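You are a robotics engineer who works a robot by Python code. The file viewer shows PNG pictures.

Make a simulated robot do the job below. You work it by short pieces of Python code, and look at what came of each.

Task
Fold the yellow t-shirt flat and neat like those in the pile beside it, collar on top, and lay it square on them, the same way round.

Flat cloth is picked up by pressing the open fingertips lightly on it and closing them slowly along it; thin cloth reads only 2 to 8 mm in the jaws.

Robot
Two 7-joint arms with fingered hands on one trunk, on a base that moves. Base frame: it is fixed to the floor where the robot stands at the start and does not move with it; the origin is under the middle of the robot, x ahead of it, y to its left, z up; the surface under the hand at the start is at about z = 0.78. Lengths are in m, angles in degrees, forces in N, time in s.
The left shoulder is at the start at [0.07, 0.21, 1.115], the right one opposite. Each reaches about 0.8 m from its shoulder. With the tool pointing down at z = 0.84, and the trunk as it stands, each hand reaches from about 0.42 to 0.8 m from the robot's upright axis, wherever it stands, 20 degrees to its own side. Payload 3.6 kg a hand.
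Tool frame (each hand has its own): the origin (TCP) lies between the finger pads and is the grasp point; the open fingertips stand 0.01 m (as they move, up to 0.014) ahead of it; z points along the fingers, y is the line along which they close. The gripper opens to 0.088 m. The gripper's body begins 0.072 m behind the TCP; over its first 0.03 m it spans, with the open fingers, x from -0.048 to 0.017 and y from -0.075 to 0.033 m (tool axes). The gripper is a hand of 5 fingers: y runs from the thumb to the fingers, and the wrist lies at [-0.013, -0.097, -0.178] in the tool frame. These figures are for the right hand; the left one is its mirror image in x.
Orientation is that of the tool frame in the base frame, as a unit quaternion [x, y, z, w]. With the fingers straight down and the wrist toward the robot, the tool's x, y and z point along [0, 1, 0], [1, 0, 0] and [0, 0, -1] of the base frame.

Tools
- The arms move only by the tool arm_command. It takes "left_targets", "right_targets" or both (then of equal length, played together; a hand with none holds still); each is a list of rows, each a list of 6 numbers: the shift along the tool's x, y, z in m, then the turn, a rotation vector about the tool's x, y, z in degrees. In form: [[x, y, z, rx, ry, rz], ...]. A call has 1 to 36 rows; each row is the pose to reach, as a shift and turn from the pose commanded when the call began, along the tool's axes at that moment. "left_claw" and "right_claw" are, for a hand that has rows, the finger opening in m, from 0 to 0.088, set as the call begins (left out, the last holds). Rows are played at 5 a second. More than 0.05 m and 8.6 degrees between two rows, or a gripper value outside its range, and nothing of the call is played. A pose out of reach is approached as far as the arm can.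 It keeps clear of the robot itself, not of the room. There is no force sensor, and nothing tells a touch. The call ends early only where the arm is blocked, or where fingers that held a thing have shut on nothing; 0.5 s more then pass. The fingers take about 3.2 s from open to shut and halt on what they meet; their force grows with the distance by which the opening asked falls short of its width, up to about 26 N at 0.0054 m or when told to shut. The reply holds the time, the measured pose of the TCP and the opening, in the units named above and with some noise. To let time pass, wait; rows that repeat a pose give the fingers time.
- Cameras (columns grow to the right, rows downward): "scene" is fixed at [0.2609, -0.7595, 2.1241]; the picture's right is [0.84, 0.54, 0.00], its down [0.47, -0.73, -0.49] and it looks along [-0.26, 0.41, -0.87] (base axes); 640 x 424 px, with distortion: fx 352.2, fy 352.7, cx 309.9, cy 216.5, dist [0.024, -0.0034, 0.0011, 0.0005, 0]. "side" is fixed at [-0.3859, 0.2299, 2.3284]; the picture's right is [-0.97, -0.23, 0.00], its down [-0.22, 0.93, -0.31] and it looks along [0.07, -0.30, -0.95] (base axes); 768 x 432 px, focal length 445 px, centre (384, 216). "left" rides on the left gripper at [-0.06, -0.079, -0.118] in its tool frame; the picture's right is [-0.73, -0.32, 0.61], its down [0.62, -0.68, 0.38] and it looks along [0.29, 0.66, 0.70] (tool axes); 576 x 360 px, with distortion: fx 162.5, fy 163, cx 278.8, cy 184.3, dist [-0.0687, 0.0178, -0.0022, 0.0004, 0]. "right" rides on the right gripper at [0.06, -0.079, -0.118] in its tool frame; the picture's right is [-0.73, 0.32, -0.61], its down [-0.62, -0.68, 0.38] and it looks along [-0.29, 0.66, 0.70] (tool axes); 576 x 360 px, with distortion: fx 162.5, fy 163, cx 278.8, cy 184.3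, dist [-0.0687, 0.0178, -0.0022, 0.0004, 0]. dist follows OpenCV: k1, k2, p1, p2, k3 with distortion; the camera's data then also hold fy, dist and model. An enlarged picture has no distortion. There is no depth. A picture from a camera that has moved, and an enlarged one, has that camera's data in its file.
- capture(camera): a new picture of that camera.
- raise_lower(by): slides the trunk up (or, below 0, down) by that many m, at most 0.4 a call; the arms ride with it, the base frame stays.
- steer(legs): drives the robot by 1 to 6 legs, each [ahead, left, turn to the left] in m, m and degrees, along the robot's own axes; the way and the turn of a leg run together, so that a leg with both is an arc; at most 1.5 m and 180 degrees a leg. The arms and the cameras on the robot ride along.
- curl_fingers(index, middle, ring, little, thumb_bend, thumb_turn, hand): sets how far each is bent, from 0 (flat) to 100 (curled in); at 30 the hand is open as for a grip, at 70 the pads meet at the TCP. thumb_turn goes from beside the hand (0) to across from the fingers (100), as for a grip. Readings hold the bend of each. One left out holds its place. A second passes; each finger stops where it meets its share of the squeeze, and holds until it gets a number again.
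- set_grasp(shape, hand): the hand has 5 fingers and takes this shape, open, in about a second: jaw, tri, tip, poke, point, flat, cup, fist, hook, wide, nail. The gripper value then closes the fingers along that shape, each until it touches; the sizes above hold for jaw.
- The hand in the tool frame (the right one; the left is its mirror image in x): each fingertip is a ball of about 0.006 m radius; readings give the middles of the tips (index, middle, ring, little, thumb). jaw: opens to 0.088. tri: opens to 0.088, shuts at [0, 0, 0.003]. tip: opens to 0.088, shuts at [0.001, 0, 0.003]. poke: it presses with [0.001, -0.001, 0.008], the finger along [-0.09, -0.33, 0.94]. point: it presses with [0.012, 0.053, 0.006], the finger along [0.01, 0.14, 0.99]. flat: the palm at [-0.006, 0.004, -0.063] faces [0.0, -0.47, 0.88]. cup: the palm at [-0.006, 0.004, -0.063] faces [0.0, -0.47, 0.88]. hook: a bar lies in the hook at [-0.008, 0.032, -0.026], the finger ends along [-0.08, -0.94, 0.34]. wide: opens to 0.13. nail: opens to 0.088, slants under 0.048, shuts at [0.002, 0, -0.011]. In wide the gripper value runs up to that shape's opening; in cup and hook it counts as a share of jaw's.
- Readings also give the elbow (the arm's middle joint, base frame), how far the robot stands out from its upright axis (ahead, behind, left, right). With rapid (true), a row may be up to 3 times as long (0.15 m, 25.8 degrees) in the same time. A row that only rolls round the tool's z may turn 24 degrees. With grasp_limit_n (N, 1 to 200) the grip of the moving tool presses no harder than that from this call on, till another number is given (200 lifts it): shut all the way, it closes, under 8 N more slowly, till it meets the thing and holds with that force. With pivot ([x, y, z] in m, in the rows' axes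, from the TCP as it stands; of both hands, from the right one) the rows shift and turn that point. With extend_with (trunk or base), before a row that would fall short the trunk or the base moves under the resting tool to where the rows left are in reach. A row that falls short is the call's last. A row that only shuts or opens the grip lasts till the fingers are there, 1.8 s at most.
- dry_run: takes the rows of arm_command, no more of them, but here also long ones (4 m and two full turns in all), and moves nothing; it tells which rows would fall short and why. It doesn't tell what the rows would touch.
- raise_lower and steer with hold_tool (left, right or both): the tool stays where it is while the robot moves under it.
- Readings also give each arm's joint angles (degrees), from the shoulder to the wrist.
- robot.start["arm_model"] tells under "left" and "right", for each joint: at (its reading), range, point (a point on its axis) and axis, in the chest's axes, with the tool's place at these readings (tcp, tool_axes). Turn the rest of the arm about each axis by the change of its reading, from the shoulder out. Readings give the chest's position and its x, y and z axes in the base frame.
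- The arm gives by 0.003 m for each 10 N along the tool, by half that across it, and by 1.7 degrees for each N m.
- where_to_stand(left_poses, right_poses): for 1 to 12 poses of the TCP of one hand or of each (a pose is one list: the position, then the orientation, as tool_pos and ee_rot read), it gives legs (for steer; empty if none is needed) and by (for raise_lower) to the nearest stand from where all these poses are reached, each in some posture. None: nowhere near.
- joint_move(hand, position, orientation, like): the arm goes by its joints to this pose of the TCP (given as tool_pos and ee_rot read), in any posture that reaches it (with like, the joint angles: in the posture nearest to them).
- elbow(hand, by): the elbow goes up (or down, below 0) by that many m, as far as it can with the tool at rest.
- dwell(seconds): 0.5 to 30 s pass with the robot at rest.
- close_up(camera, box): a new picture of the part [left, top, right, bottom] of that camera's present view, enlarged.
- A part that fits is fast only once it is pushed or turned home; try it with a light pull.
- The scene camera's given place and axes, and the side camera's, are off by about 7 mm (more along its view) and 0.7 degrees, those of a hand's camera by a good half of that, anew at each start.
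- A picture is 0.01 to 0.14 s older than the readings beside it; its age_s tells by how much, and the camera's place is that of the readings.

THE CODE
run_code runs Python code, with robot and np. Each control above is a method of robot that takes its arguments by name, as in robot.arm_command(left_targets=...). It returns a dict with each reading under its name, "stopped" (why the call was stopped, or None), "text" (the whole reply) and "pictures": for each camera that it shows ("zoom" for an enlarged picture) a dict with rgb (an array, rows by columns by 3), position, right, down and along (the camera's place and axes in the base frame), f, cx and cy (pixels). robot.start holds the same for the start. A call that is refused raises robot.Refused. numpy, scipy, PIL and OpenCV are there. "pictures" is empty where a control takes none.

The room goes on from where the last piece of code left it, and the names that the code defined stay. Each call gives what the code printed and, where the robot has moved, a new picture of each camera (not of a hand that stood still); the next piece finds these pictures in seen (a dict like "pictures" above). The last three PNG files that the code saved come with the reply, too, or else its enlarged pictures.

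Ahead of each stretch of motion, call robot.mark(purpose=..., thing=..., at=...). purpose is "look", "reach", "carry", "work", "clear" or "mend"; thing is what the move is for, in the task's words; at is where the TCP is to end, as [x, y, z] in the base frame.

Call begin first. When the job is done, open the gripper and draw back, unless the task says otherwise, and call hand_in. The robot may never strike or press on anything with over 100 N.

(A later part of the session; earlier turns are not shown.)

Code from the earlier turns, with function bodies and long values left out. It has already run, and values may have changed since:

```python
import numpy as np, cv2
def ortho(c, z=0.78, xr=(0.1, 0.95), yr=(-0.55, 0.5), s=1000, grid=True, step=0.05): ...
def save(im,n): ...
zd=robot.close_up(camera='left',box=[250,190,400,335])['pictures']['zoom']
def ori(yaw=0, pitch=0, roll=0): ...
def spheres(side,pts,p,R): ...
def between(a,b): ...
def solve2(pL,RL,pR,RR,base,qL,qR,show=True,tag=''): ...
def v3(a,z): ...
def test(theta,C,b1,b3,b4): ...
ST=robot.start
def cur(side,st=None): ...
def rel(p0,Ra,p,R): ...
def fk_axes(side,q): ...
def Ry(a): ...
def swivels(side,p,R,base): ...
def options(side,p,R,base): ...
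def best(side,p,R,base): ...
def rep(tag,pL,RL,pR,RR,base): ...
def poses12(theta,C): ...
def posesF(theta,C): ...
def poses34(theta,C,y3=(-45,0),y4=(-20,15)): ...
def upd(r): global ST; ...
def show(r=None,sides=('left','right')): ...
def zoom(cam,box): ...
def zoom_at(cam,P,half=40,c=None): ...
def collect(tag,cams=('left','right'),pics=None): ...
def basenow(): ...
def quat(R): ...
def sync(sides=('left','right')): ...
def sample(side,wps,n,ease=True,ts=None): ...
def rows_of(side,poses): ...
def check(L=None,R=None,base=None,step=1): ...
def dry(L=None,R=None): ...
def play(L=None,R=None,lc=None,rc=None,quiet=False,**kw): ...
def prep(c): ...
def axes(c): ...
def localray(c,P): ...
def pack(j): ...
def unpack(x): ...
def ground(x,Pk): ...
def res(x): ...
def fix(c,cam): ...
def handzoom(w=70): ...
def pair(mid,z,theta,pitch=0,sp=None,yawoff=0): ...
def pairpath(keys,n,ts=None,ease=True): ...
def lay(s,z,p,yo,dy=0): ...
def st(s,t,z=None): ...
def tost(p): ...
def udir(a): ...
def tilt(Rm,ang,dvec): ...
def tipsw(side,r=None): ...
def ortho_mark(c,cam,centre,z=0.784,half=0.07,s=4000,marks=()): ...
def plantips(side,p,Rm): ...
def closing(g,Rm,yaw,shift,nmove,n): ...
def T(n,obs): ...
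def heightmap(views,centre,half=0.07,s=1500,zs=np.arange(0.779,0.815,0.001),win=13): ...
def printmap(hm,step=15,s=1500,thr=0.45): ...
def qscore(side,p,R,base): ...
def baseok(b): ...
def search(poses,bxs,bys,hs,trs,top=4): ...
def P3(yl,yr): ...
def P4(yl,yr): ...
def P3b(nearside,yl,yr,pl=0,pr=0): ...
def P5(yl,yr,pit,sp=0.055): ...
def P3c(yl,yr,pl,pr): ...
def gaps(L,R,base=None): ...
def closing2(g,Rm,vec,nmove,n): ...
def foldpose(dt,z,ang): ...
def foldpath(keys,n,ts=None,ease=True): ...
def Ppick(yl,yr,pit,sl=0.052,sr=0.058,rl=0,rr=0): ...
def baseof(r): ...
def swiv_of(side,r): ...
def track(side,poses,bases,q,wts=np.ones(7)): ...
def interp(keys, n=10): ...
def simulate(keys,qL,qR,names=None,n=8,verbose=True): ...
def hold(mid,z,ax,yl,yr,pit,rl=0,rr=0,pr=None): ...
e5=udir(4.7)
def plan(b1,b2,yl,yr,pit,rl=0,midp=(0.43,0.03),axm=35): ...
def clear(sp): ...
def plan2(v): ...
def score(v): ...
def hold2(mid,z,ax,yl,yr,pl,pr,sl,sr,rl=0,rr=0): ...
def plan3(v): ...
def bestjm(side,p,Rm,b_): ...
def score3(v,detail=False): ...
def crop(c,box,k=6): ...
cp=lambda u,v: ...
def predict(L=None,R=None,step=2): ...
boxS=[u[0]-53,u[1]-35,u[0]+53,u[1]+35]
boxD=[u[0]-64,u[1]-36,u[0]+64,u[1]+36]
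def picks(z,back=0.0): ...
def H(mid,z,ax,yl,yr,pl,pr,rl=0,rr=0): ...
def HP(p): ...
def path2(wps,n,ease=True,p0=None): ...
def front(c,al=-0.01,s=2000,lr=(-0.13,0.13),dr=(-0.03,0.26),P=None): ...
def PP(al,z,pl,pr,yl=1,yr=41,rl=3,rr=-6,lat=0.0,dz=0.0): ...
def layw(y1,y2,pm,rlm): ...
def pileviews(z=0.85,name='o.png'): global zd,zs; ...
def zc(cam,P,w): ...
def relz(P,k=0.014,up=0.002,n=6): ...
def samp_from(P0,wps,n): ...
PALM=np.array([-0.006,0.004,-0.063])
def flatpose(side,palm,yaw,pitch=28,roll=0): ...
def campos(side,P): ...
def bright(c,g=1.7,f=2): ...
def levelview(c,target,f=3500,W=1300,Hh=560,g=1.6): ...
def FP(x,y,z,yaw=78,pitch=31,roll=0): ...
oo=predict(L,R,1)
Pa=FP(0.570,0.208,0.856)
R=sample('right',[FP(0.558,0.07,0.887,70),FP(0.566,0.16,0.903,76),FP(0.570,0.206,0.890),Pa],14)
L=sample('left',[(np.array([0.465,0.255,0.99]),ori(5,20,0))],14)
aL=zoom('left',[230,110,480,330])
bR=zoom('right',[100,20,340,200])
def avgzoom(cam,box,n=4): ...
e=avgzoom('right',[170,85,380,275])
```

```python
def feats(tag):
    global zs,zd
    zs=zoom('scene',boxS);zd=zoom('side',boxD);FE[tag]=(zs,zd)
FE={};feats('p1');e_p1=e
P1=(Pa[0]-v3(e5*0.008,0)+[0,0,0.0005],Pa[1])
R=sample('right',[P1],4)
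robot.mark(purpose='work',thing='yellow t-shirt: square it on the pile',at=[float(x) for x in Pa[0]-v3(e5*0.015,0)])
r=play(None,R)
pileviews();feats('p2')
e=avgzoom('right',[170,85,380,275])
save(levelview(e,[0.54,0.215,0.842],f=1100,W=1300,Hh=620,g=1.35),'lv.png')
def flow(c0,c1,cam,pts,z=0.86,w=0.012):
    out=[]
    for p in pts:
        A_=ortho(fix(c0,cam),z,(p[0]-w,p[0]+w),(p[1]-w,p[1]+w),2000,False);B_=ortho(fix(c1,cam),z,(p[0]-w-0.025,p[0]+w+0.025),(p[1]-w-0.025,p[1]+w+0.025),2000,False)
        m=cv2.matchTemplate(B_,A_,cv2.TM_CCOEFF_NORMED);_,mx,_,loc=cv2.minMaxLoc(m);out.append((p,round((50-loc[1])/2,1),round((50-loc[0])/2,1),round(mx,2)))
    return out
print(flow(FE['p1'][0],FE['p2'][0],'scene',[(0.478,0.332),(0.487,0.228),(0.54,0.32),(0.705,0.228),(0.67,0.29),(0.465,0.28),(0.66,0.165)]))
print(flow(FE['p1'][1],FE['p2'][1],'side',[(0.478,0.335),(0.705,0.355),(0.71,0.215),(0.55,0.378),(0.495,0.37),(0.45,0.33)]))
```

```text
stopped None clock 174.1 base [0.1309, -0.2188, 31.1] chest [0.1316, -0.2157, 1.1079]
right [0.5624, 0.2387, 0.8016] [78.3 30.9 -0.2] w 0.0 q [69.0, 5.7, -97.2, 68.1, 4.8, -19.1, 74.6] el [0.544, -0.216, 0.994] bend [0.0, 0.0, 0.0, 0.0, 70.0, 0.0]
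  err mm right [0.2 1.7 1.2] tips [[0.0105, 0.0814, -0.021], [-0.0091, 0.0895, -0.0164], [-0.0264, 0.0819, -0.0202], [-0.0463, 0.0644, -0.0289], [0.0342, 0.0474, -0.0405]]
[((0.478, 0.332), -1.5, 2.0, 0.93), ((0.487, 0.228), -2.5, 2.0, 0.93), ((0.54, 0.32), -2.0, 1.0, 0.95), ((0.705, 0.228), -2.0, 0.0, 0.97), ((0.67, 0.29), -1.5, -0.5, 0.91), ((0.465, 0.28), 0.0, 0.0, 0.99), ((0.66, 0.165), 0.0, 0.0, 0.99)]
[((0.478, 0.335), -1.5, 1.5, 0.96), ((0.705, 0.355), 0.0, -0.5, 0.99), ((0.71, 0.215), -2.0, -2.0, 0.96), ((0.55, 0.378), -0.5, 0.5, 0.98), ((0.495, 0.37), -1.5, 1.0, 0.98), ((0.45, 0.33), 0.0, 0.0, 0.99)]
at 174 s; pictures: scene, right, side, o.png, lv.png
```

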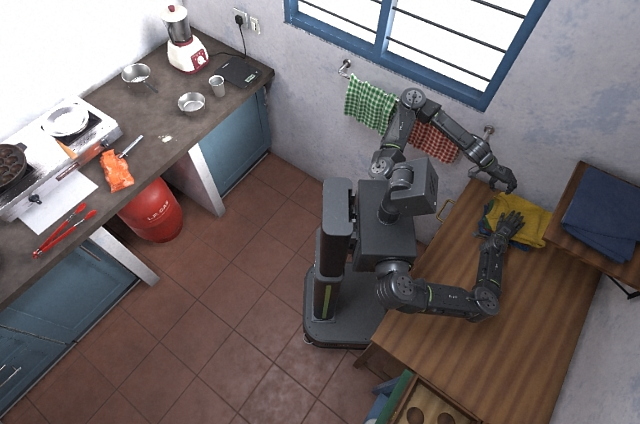

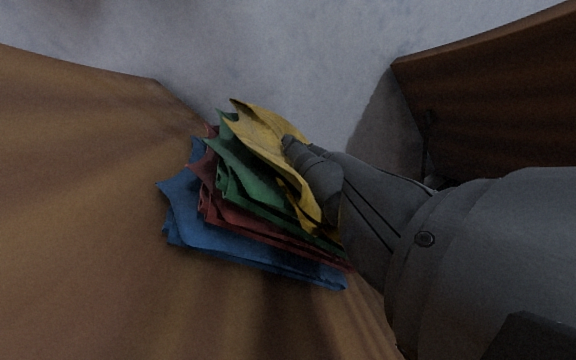

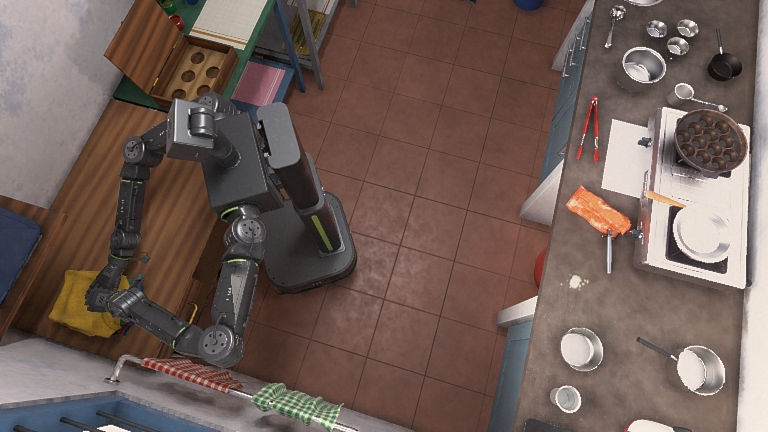

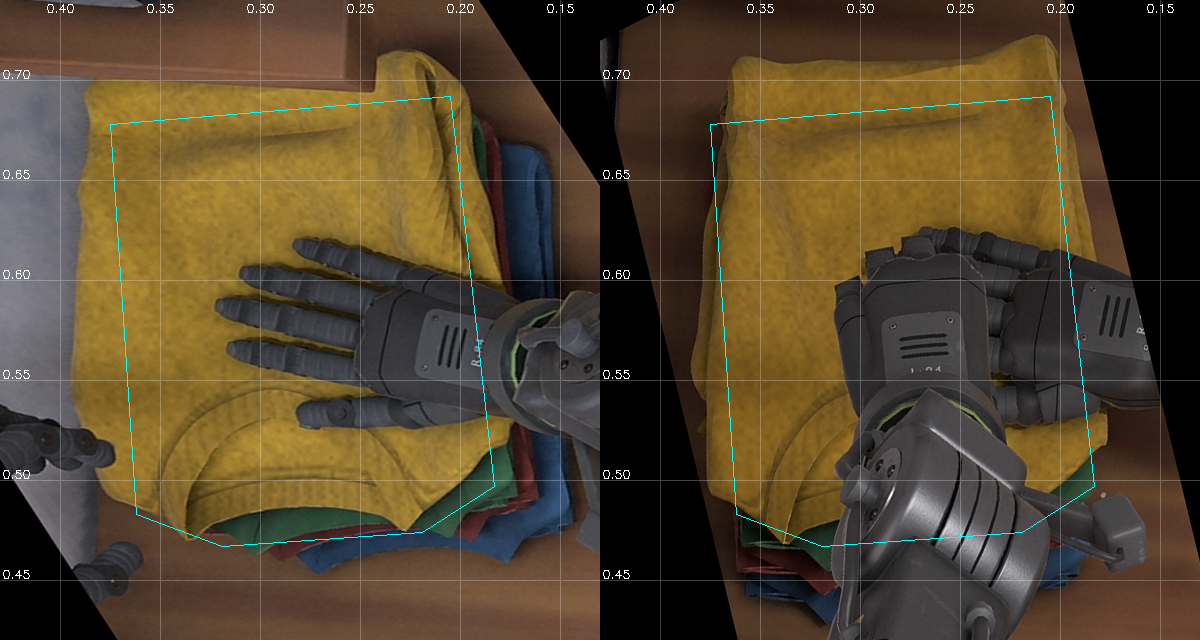

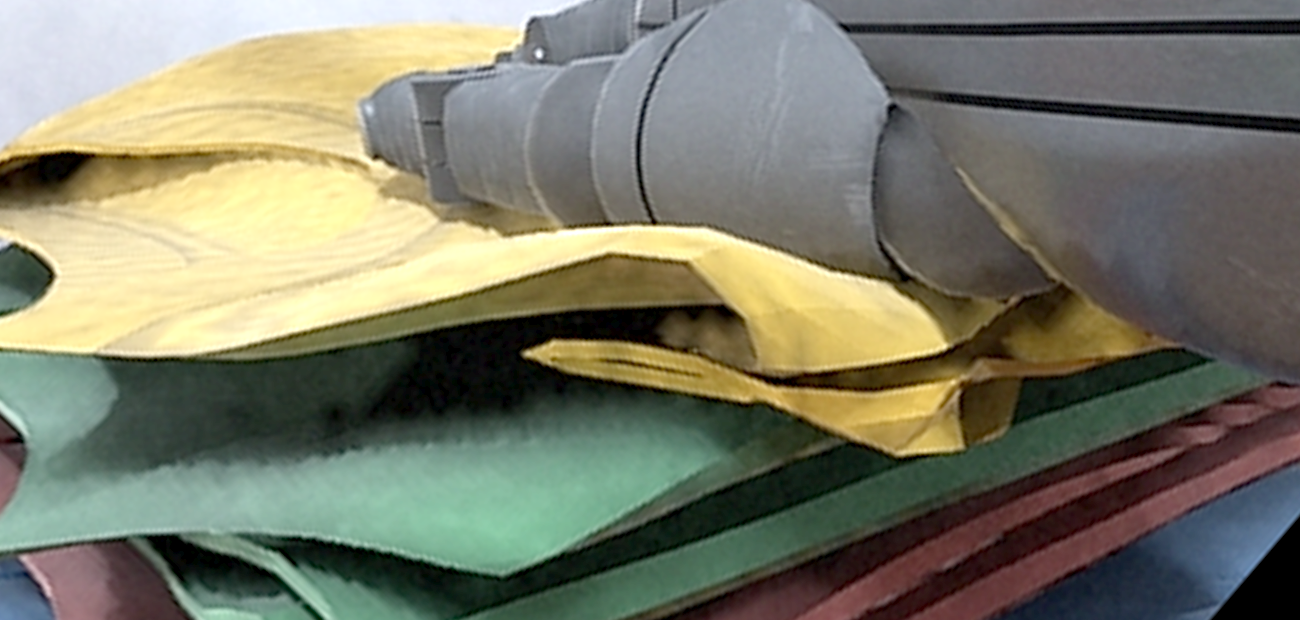

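```python
Pb=FP(0.568,0.262,0.905,76,25)
R=sample('right',[FP(0.563,0.210,0.884,78,29),Pb],7);predict(None,R,1)
print('cam',np.round(campos('right',Pb),3));print(np.round(Pb[0]+np.array(ST['right_fingertips'])@Pb[1].T,3))
robot.mark(purpose='work',thing='yellow t-shirt: pat it flat',at=[float(x) for x in Pb[0]-[0,0,0.035]])
r=play(None,R)
pileviews();feats('p3')
e=avgzoom('right',[100,85,380,330]);save(bright(e,1.3,2),'edge.png')
aL=zoom('left',[260,140,440,310]);save(bright(aL,1.2,2),'cross.png')
```

```text
right 88/j29/s125 91/j29/s112 94/j29/s100 97/j27/s88 101/j23/s77 105/j19/s71 110/j15/s69
cam [0.48  0.182 0.92 ]
[[0.573 0.351 0.9  ]
 [0.595 0.356 0.899]
 [0.609 0.343 0.899]
 [0.624 0.319 0.9  ]
 [0.541 0.319 0.903]]
stopped None clock 176.4 base [0.1309, -0.2188, 31.1] chest [0.1315, -0.2151, 1.1088]
right [0.5675, 0.2879, 0.8461] [76. 25.  0.] w 0.0 q [83.5, -7.3, -111.0, 53.5, 38.4, -16.4, 65.1] el [0.519, -0.152, 1.065] bend [0.0, 0.0, 0.0, 0.0, 70.0, 0.0]
  err mm right [-0.2  2.1 -0.1] tips [[0.0105, 0.0814, -0.021], [-0.0091, 0.0895, -0.0164], [-0.0264, 0.0819, -0.0202], [-0.0463, 0.0644, -0.0289], [0.0342, 0.0474, -0.0405]]
at 176 s; pictures: scene, right, side, o.png, edge.png, cross.png
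```

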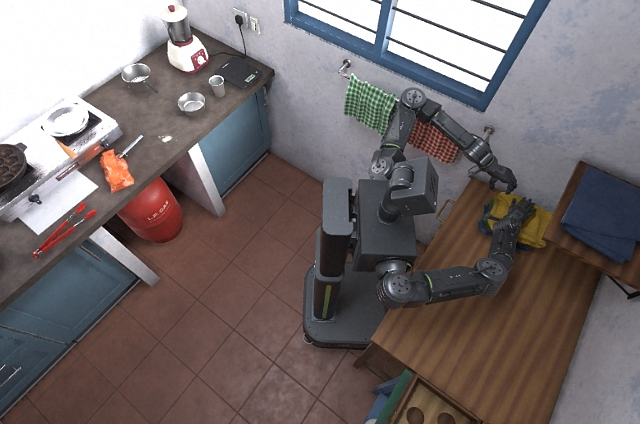

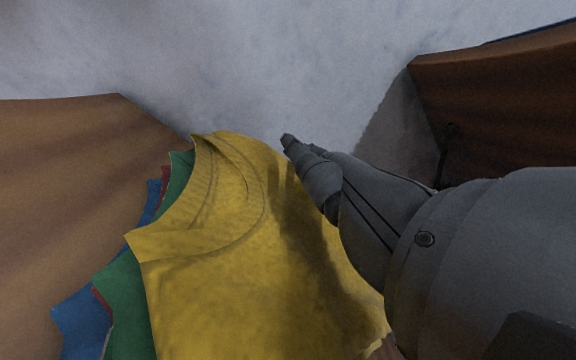

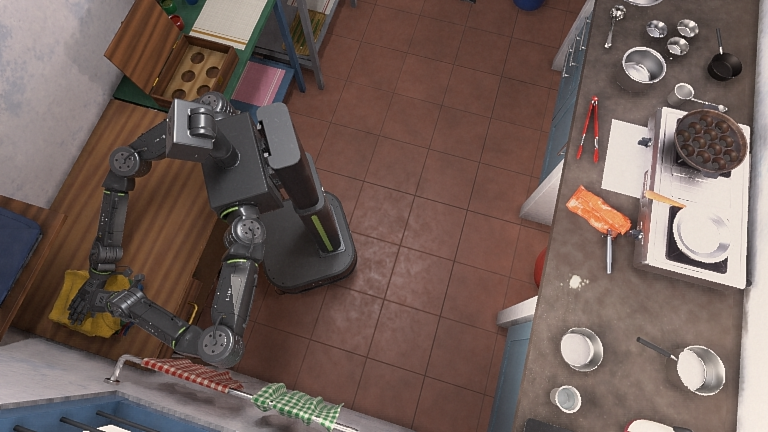

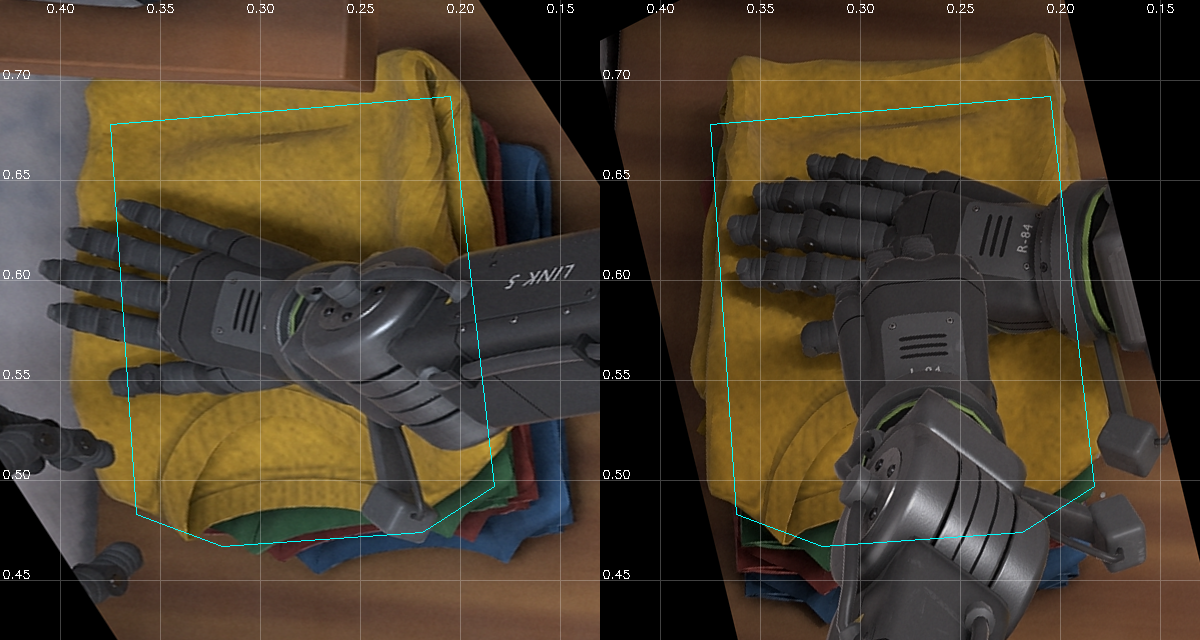

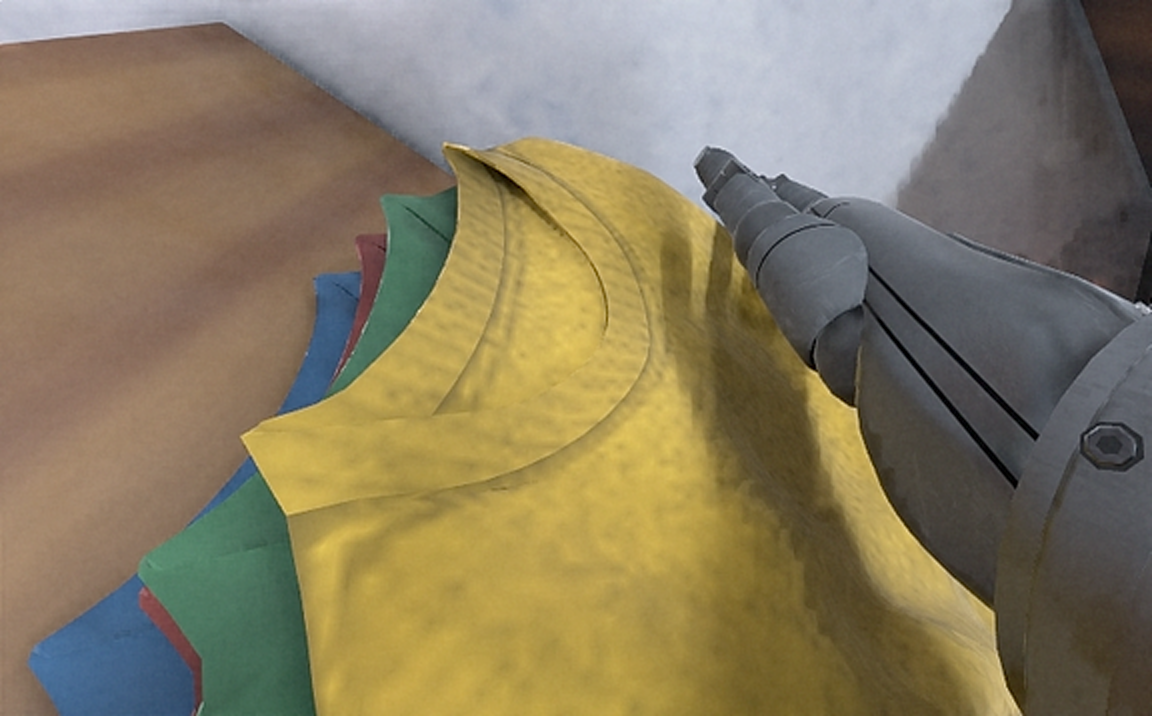

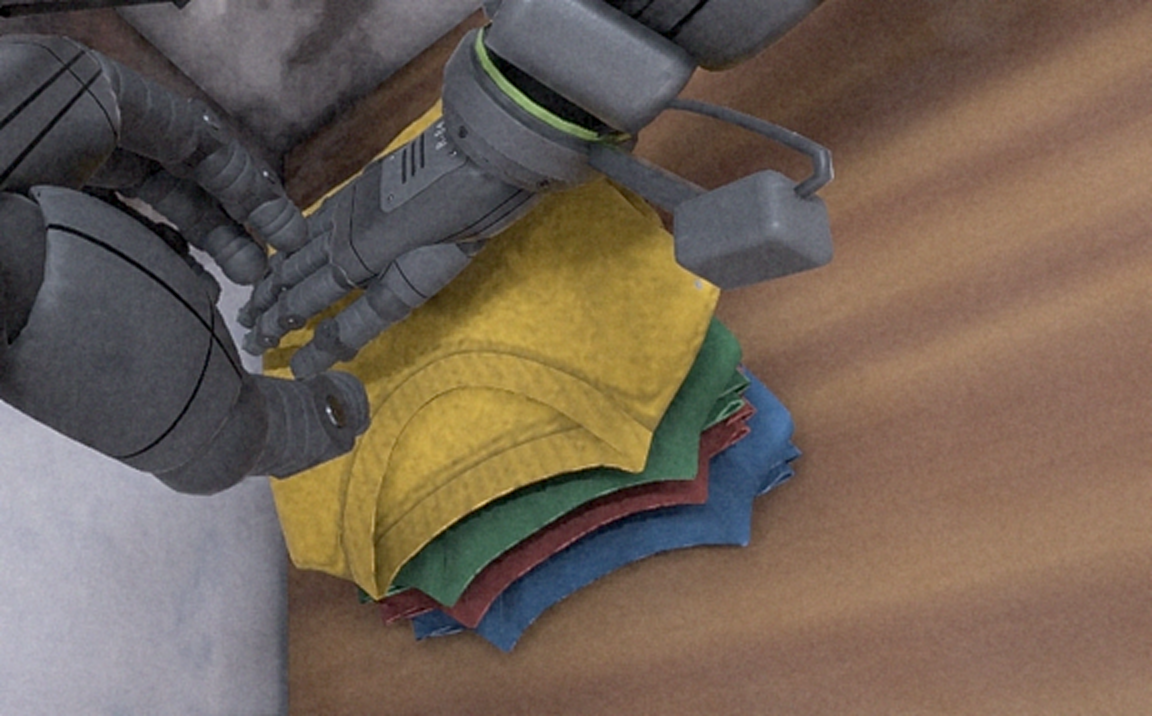

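```python
eR=avgzoom('right',[120,150,390,360],3);eL=avgzoom('left',[290,170,410,290],3)
views=[fix(eL,'left'),fix(eR,'right'),fix(zs,'scene'),fix(zd,'side')]
hm=heightmap(views,(0.55,0.26),0.09,zs=np.arange(0.83,0.90,0.0015),win=21);printmap(hm,step=18,thr=0.3)
hm=heightmap(views[:2],(0.55,0.26),0.09,zs=np.arange(0.83,0.90,0.0015),win=21);printmap(hm,step=18,thr=0.35)
```

```text
350   338   326   314   302   290   278   266   254   242   230   218   206   194   182
  640    98   101   110   114    84   116   116    81    77   117     .     .    93    71     .
  628   113   119     .     .    84    83    81    81   116   119   119     .     .    68     .
  616     .     .     .     .     .     .     .    81    81    84     .   116   119     .     .
  604     .     .     .     .     .     .     .     .     .     .     .     .     .     .     .
  592     .     .     .     .     .     .     .     .     .     .     .     .     .     .     .
  580     .     .     .     .     .     .     .     .     .     .     .     .     .     .     .
  568     .     .     .     .     .     .     .     .     .     .     .     .     .     .     .
  556   107     .     .     .     .     .    59    62    62     .     .     .     .    71     .
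  544   107    62     .     .     .     .   101    62    62    62   111   113     .    77     .
  532     .     .     .     .     .     .   108   111    62    60    60     .     .    80     .
  520    80    81    86     .     .    50     .    50     .    60    60    59    50    51     .
  508    77    77     .    50    50    51    53    53    53    62    60    54    56    71     .
  496    75    74    72    57    59    60    60    60    54    56    57     .     .    92     .
  484    66     .    65    90   102     .     .     .     .     .     .     .     .   119     .
  472     .     .     .     .     .     .     .     .     .     .     .     .     .     .     .
        350   338   326   314   302   290   278   266   254   242   230   218   206   194   182
  640     .     .     .     .     .     .     .     .     .     .     .     .     .     .     .
  628     .     .     .     .     .     .     .     .     .     .     .     .     .     .     .
  616     .     .     .     .     .     .     .     .     .     .     .     .     .     .     .
  604     .     .     .     .     .     .     .     .     .     .     .     .     .     .     .
  592     .     .     .     .     .     .     .     .     .     .     .     .     .     .     .
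  580     .     .     .     .     .     .     .     .     .     .     .     .     .     .     .
  568     .     .     .     .     .     .     .     .     .     .     .     .     .     .     .
  556     .     .     .     .     .     .     .    62    62     .     .     .     .     .     .
  544     .     .     .     .     .     .   101    62    62    62     .   113     .     .     .
  532     .     .     .     .     .     .     .   111    62    60    60     .     .   116     .
  520     .     .     .     .    50    50    51    51     .    60    60    59    50     .     .
  508     .     .     .    50    50    51    53    53     .    62    60    50    56     .     .
  496     .     .    50     .     .     .     .     .    54    56    57     .     .   119     .
  484     .     .     .     .     .     .     .     .     .     .     .     .     .     .     .
  472     .     .     .     .     .     .     .     .     .     .     .     .     .     .     .
at 176 s; pictures: 454_zoom.png, 455_zoom.png, 456_zoom.png
```

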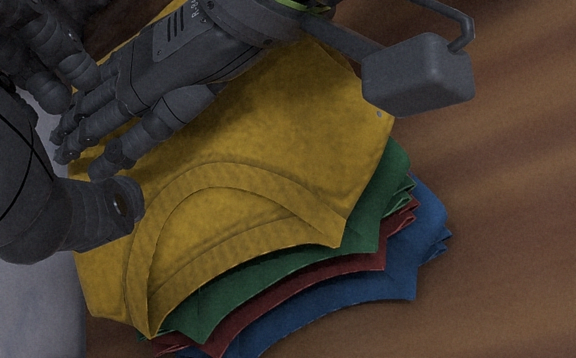

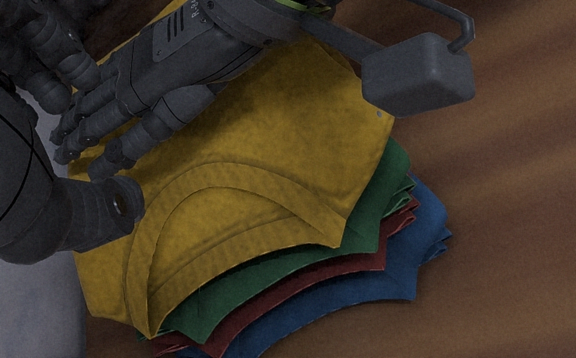

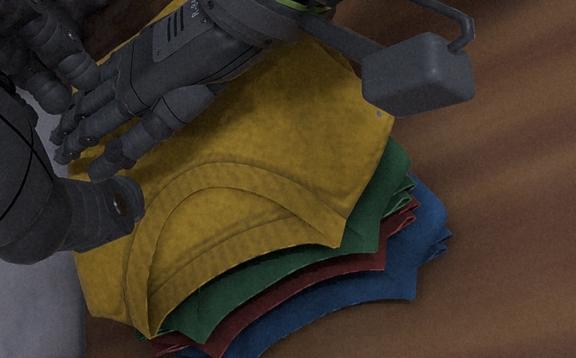

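```python
Pc=FP(0.563,0.268,0.859,76,25)
R=sample('right',[FP(0.564,0.267,0.885,76,25),Pc],6);predict(None,R,1)
print('cam',np.round(campos('right',Pc),3));print(np.round(Pc[0]+np.array(ST['right_fingertips'])@Pc[1].T,3))
r=play(None,R)
pileviews();feats('p4')
e=avgzoom('right',[100,60,380,300]);save(bright(e,1.3,2),'edge.png')
aL=zoom('left',[260,140,440,310]);save(bright(aL,1.2,2),'cross.png')
```

```text
right 106/j15/s75 105/j14/s81 105/j13/s87 104/j13/s95 103/j12/s101 103/j11/s105
cam [0.475 0.188 0.874]
[[0.568 0.357 0.854]
 [0.59  0.362 0.853]
 [0.604 0.349 0.853]
 [0.619 0.325 0.854]
 [0.536 0.325 0.857]]
stopped None clock 178.1 base [0.1309, -0.2188, 31.1] chest [0.1309, -0.2156, 1.1082]
right [0.5629, 0.295, 0.8019] [76.1 25.4 -0.1] w 0.0 q [72.6, -10.7, -101.4, 43.2, 37.7, -14.5, 50.6] el [0.495, -0.144, 1.015] bend [0.0, 0.0, 0.0, 0.0, 70.0, 0.0]
  err mm right [0.2 3.2 1.7] tips [[0.0105, 0.0823, -0.0217], [-0.0085, 0.0893, -0.017], [-0.0263, 0.0827, -0.0213], [-0.0463, 0.0644, -0.0289], [0.0342, 0.0474, -0.0405]]
at 178 s; pictures: scene, right, side, o.png, edge.png, cross.png
```

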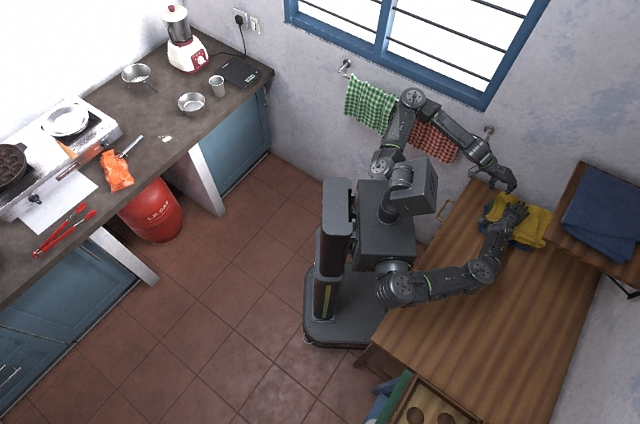

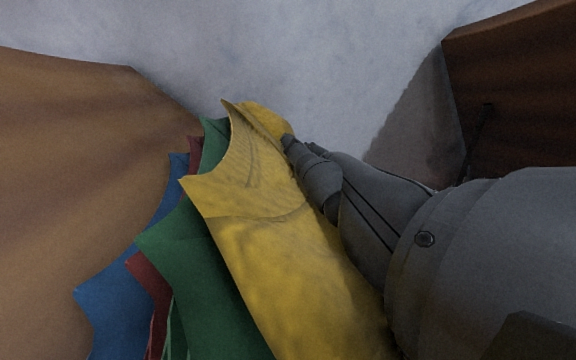

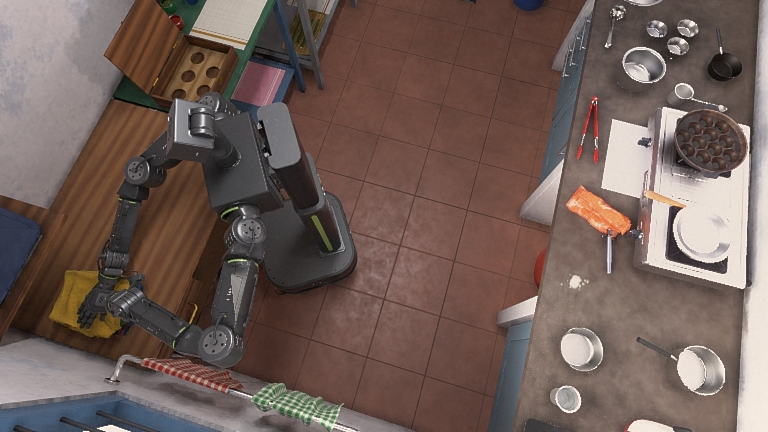

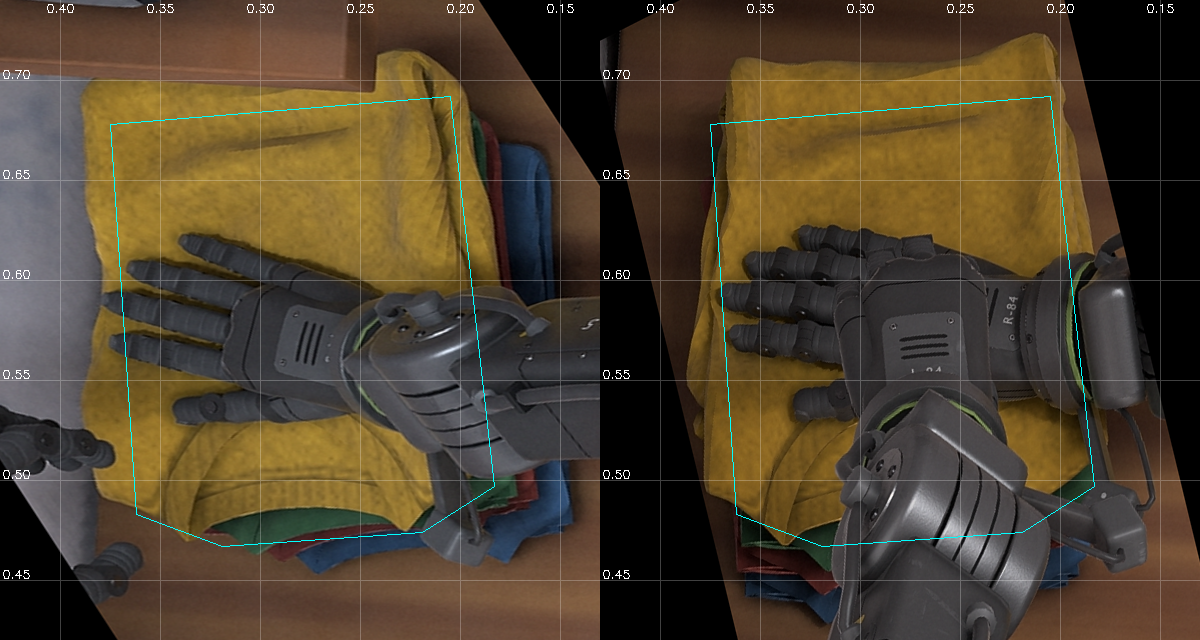

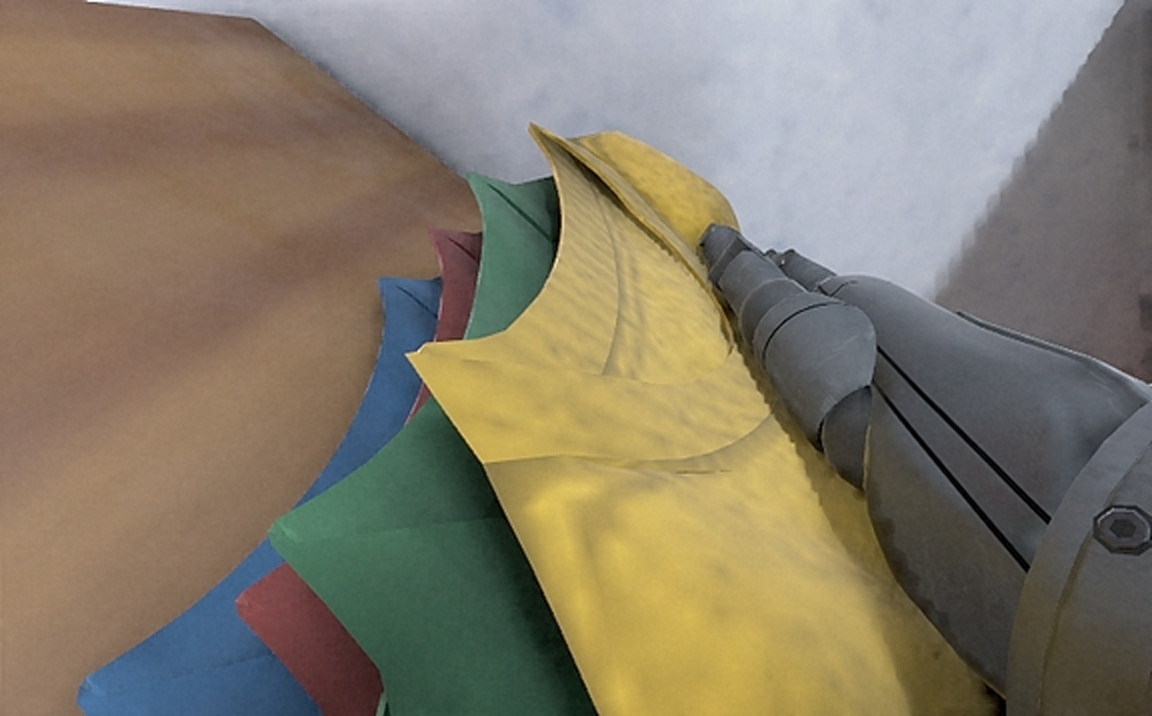

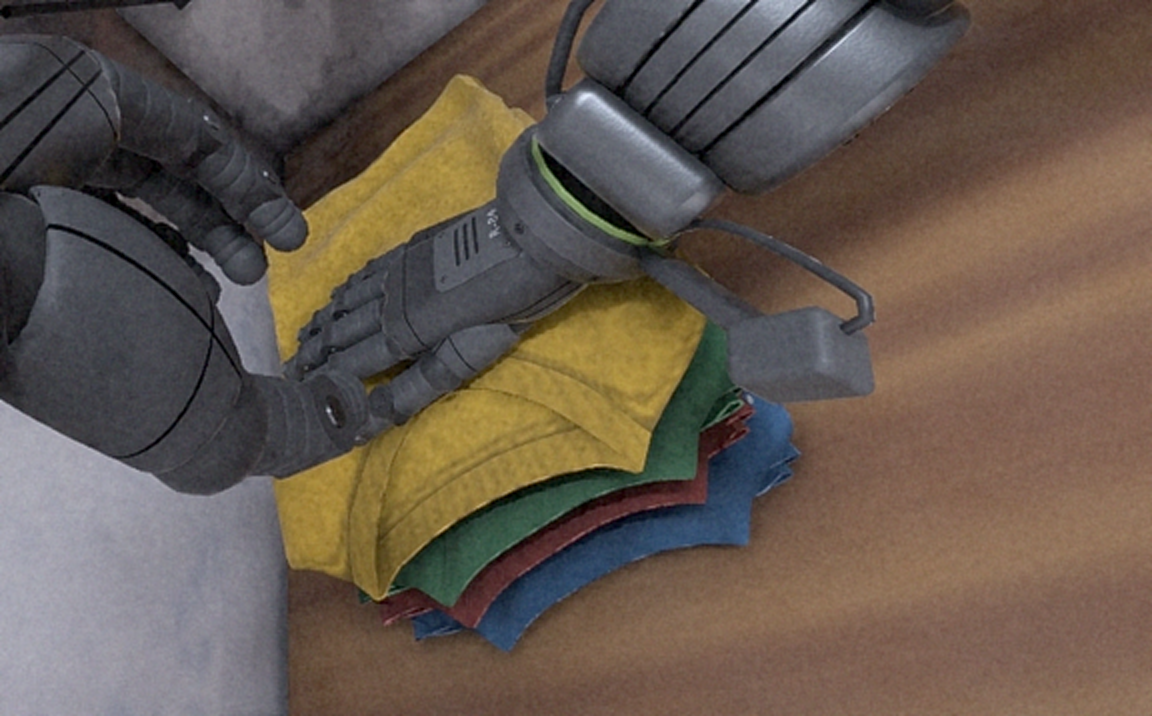

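```python
P2=(Pc[0]-v3(e5*0.011,0)+[0,-0.002,0.0005],Pc[1])
R=sample('right',[P2],5)
robot.mark(purpose='work',thing='yellow t-shirt: square it on the pile',at=[float(x) for x in P2[0]])
r=play(None,R)
pileviews();feats('p5')
print(flow(FE['p4'][0],FE['p5'][0],'scene',[(0.478,0.332),(0.483,0.235),(0.50,0.375),(0.705,0.228),(0.67,0.29),(0.465,0.28),(0.66,0.165)]))
print(flow(FE['p4'][1],FE['p5'][1],'side',[(0.478,0.335),(0.705,0.355),(0.71,0.215),(0.55,0.382),(0.495,0.372),(0.45,0.33)]))
e=avgzoom('right',[100,60,380,300]);save(bright(e,1.3,2),'edge.png')
```

```text
stopped None clock 179.7 base [0.1309, -0.2188, 31.1] chest [0.1314, -0.2155, 1.1079]
right [0.5526, 0.2912, 0.8025] [75.7 25.4  0.2] w 0.0807 q [69.2, -8.5, -93.6, 48.5, 31.6, -19.5, 48.3] el [0.499, -0.154, 1.0] bend [1.0, 0.0, 1.0, 0.0, 70.0, 0.0]
  err mm right [0.8 2.3 1.8] tips [[0.0084, 0.0796, -0.021], [-0.0092, 0.0886, -0.0161], [-0.0279, 0.0822, -0.0203], [-0.0463, 0.0654, -0.0321], [0.0342, 0.0474, -0.0405]]
[((0.478, 0.332), -3.5, -3.0, 0.91), ((0.483, 0.235), -2.0, -2.5, 0.92), ((0.5, 0.375), 0.5, -0.5, 0.79), ((0.705, 0.228), -0.5, 0.0, 0.94), ((0.67, 0.29), -3.5, -0.5, 0.93), ((0.465, 0.28), 0.0, 0.0, 0.98), ((0.66, 0.165), 0.0, 0.0, 0.99)]
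[((0.478, 0.335), -3.5, -3.0, 0.87), ((0.705, 0.355), -5.0, -1.0, 0.94), ((0.71, 0.215), 0.0, 1.5, 0.98), ((0.55, 0.382), -3.5, -2.0, 0.92), ((0.495, 0.372), -5.5, -2.5, 0.98), ((0.45, 0.33), 0.0, 0.0, 0.76)]
at 180 s; pictures: scene, right, side, o.png, edge.png
```

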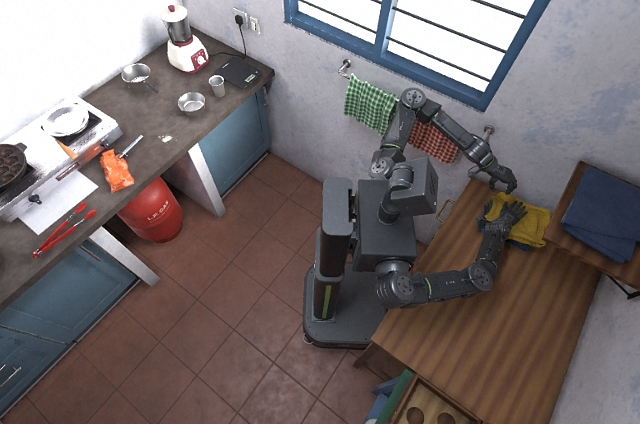

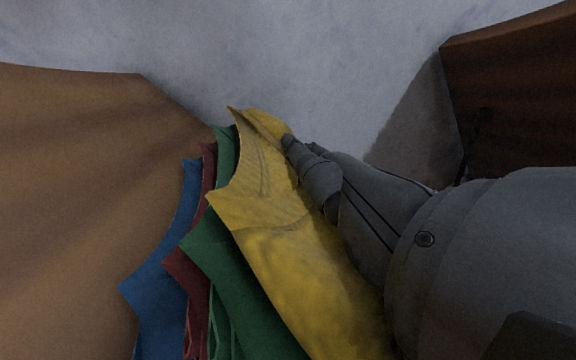

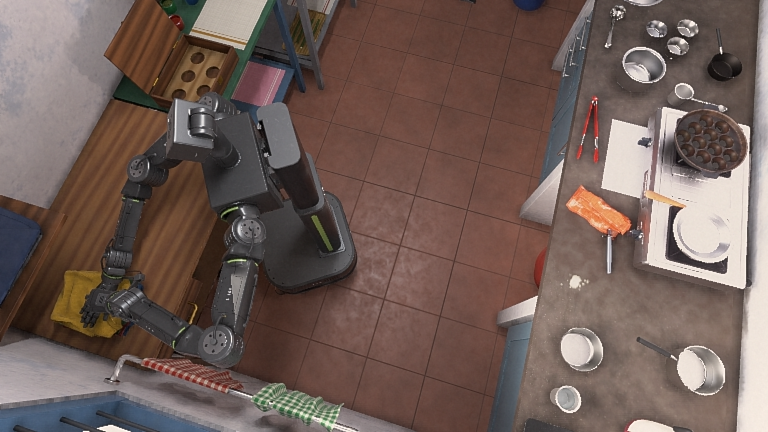

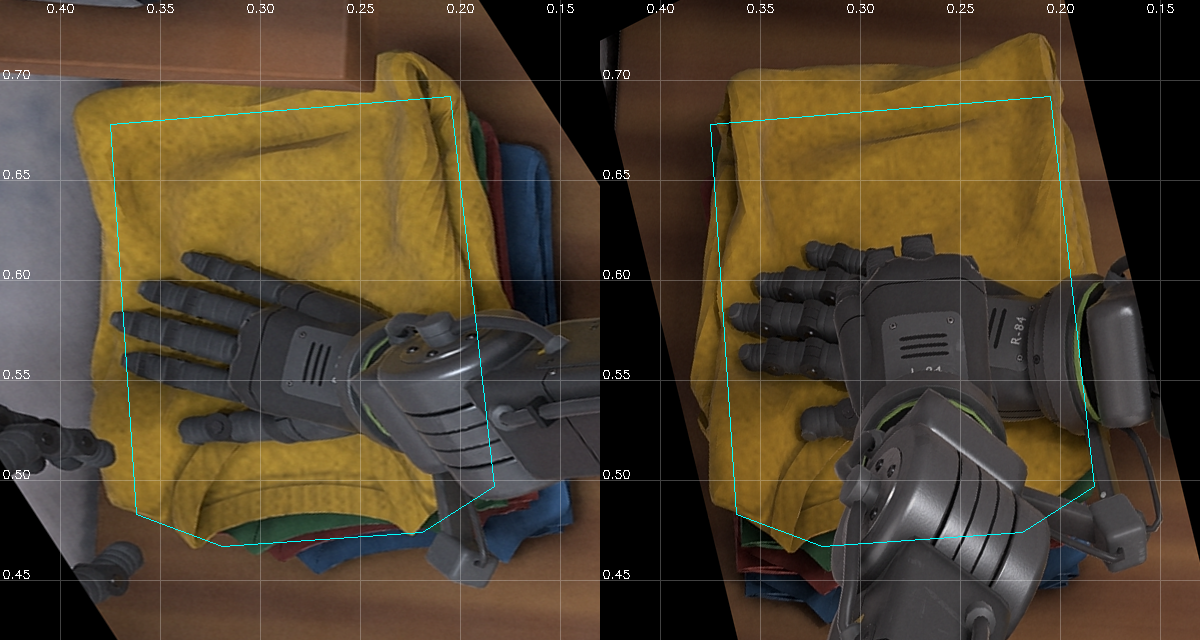

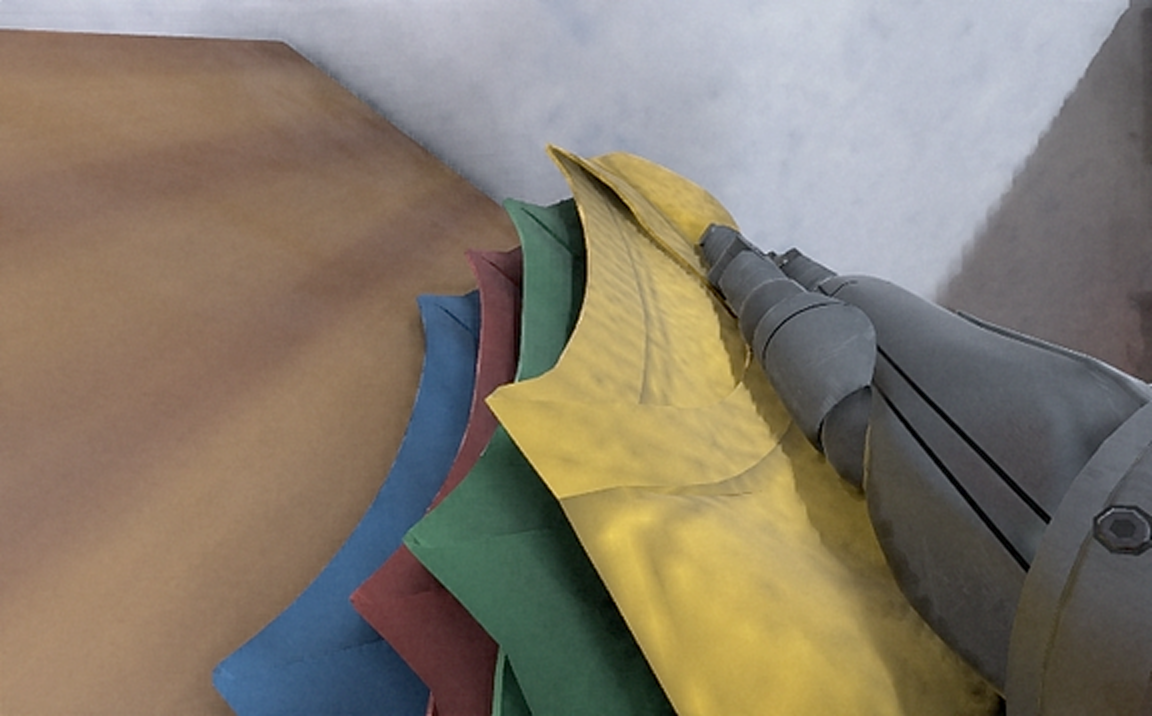

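```python
Pd=FP(0.636,0.262,0.861,76,26.5)
R=sample('right',[FP(0.556,0.264,0.890,76,25),FP(0.60,0.263,0.903,76,25.5),FP(0.635,0.262,0.892,76,26.5),Pd],12);oo=predict(None,R,1);dry(None,R);print(np.round(oo['right'][-1]['q']))
print('cam',np.round(campos('right',Pd),3));print(np.round(Pd[0]+np.array(ST['right_fingertips'])@Pd[1].T,3))
```

```text
right 83/j15/s113 84/j16/s103 85/j17/s95 86/j17/s87 90/j17/s76 94/j16/s66 95/j15/s62 84/j12/s65 76/j10/s70 X X X
DRY: right hand would fall short: row 11, 12 (row 11: the arm is stretched; short by 0.004 m and 0.0 degrees; the last pose is in reach with the trunk moved by -0.05 m; with extend_with the robot looks for a place from which the rows are in reach)
Traceback (most recent call last):
  File "code133", line 2, in <module>
    R=sample('right',[FP(0.556,0.264,0.890,76,25),FP(0.60,0.263,0.903,76,25.5),FP(0.635,0.262,0.892,76,26.5),Pd],12);oo=predict(None,R,1);dry(None,R);print(np.round(oo['right'][-1]['q']))
                                                                                                                                                                     ~~~~~~~~~~~~~~~^^^^^
TypeError: 'NoneType' object is not subscriptable
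at 180 s; pictures: scene, side
```

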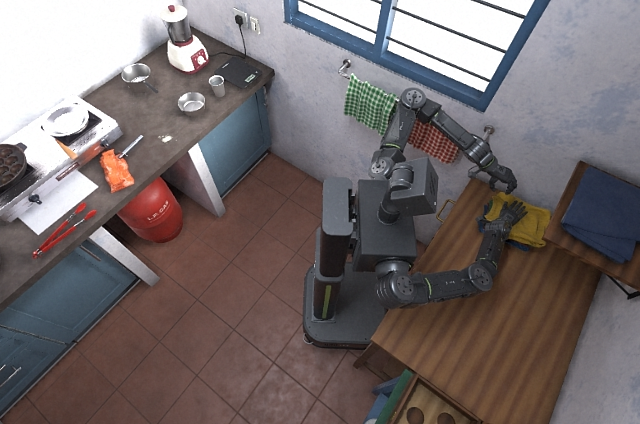

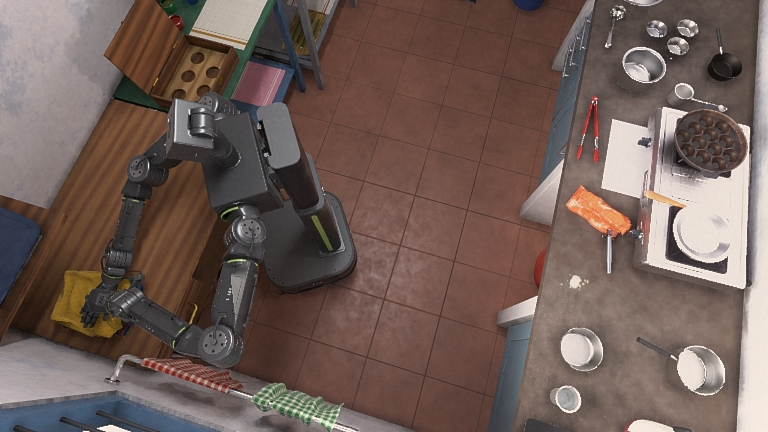

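```python
T=np.array(ST['right_fingertips'])
for yaw in (45,52,60,68):
  for pit in (24,):
    Pt=FP(0.6,0.26,0.862,yaw,pit);tip=Pt[0]+Pt[1]@T[1];sh=np.array([0.664,0.352,0])-tip*[1,1,0];Pt=(Pt[0]+sh,Pt[1])
    R=sample('right',[FP(0.556,0.264,0.890,74,25),(Pt[0]+[-0.02,0,0.04],Pt[1]),(Pt[0]+[0,0,0.028],Pt[1]),Pt],12);oo=predict(None,R,2);o=oo['right'][-1]
    print(yaw,pit,None if o is None else np.round(o['q']),'palm',np.round(Pt[0]+Pt[1]@PALM,3),'cam',np.round(campos('right',Pt),3),np.round(Pt[0]+T@Pt[1].T,3).tolist())
```

```text
right 83/j16/s103 79/j15/s104 76/j10/s113 75/j1/s125 X X
45 24 None palm [0.594 0.286 0.862] cam [0.477 0.263 0.878] [[0.644, 0.357, 0.854], [0.664, 0.352, 0.854], [0.672, 0.333, 0.855], [0.671, 0.306, 0.859], [0.6, 0.349, 0.859]]
right 83/j16/s104 80/j16/s101 77/j12/s105 76/j7/s108 76/j3/s108 X
52 24 None palm [0.602 0.278 0.862] cam [0.49  0.241 0.878] [[0.644, 0.355, 0.854], [0.664, 0.352, 0.854], [0.674, 0.335, 0.855], [0.676, 0.307, 0.859], [0.601, 0.341, 0.859]]
right 82/j16/s105 81/j16/s98 80/j14/s94 79/j12/s89 80/j9/s93 79/j6/s110
60 24 [ 69. -17. -90.  27.  29. -22.  52.] palm [0.613 0.27  0.862] cam [0.507 0.218 0.878] [[0.644, 0.352, 0.854], [0.664, 0.352, 0.854], [0.676, 0.336, 0.855], [0.682, 0.309, 0.859], [0.603, 0.333, 0.859]]
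right 82/j16/s107 82/j16/s96 83/j16/s82 86/j14/s70 87/j11/s80 86/j7/s97
68 24 [ 71. -16. -95.  25.  61. -14.  23.] palm [0.625 0.264 0.862] cam [0.527 0.198 0.878] [[0.644, 0.349, 0.854], [0.664, 0.352, 0.854], [0.679, 0.338, 0.855], [0.688, 0.312, 0.859], [0.606, 0.324, 0.859]]
at 180 s; pictures: none, as the robot has not moved
```

```python
Pt=FP(0.6,0.26,0.861,64,24);tip=Pt[0]+Pt[1]@T[1];Pd=(Pt[0]+np.array([0.662,0.355,0])-tip*[1,1,0],Pt[1])
R=sample('right',[FP(0.555,0.265,0.888,75,25),(Pd[0]+[-0.025,-0.002,0.042],Pd[1]),(Pd[0]+[-0.001,0,0.03],Pd[1]),Pd],12);predict(None,R,1);dry(None,R)
robot.mark(purpose='work',thing='yellow t-shirt: pat it flat',at=[float(x) for x in Pd[0]])
r=play(None,R)
pileviews();feats('p6')
aL=zoom('left',[260,140,440,310]);save(bright(aL,1.2,2),'cross.png')
```

```text
right 83/j15/s113 83/j16/s105 83/j16/s99 82/j16/s96 82/j16/s93 81/j15/s88 81/j14/s85 82/j13/s80 82/j10/s80 82/j9/s88 82/j7/s98 82/j5/s106
DRY: every row is in reach
stopped None clock 182.7 base [0.1309, -0.2188, 31.1] chest [0.1308, -0.2156, 1.108]
right [0.6212, 0.2955, 0.8035] [64.1 24.6 -0.2] w 0.0 q [69.4, -17.8, -89.8, 24.6, 39.1, -16.9, 40.6] el [0.463, -0.121, 1.009] bend [0.0, 0.0, 0.0, 0.0, 70.0, 0.0]
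  err mm right [0.1 3.3 1.7] tips [[0.0103, 0.0815, -0.0217], [-0.0087, 0.0896, -0.0181], [-0.0277, 0.0824, -0.0209], [-0.0463, 0.0654, -0.0321], [0.0342, 0.0474, -0.0405]]
at 183 s; pictures: scene, right, side, o.png, cross.png
```

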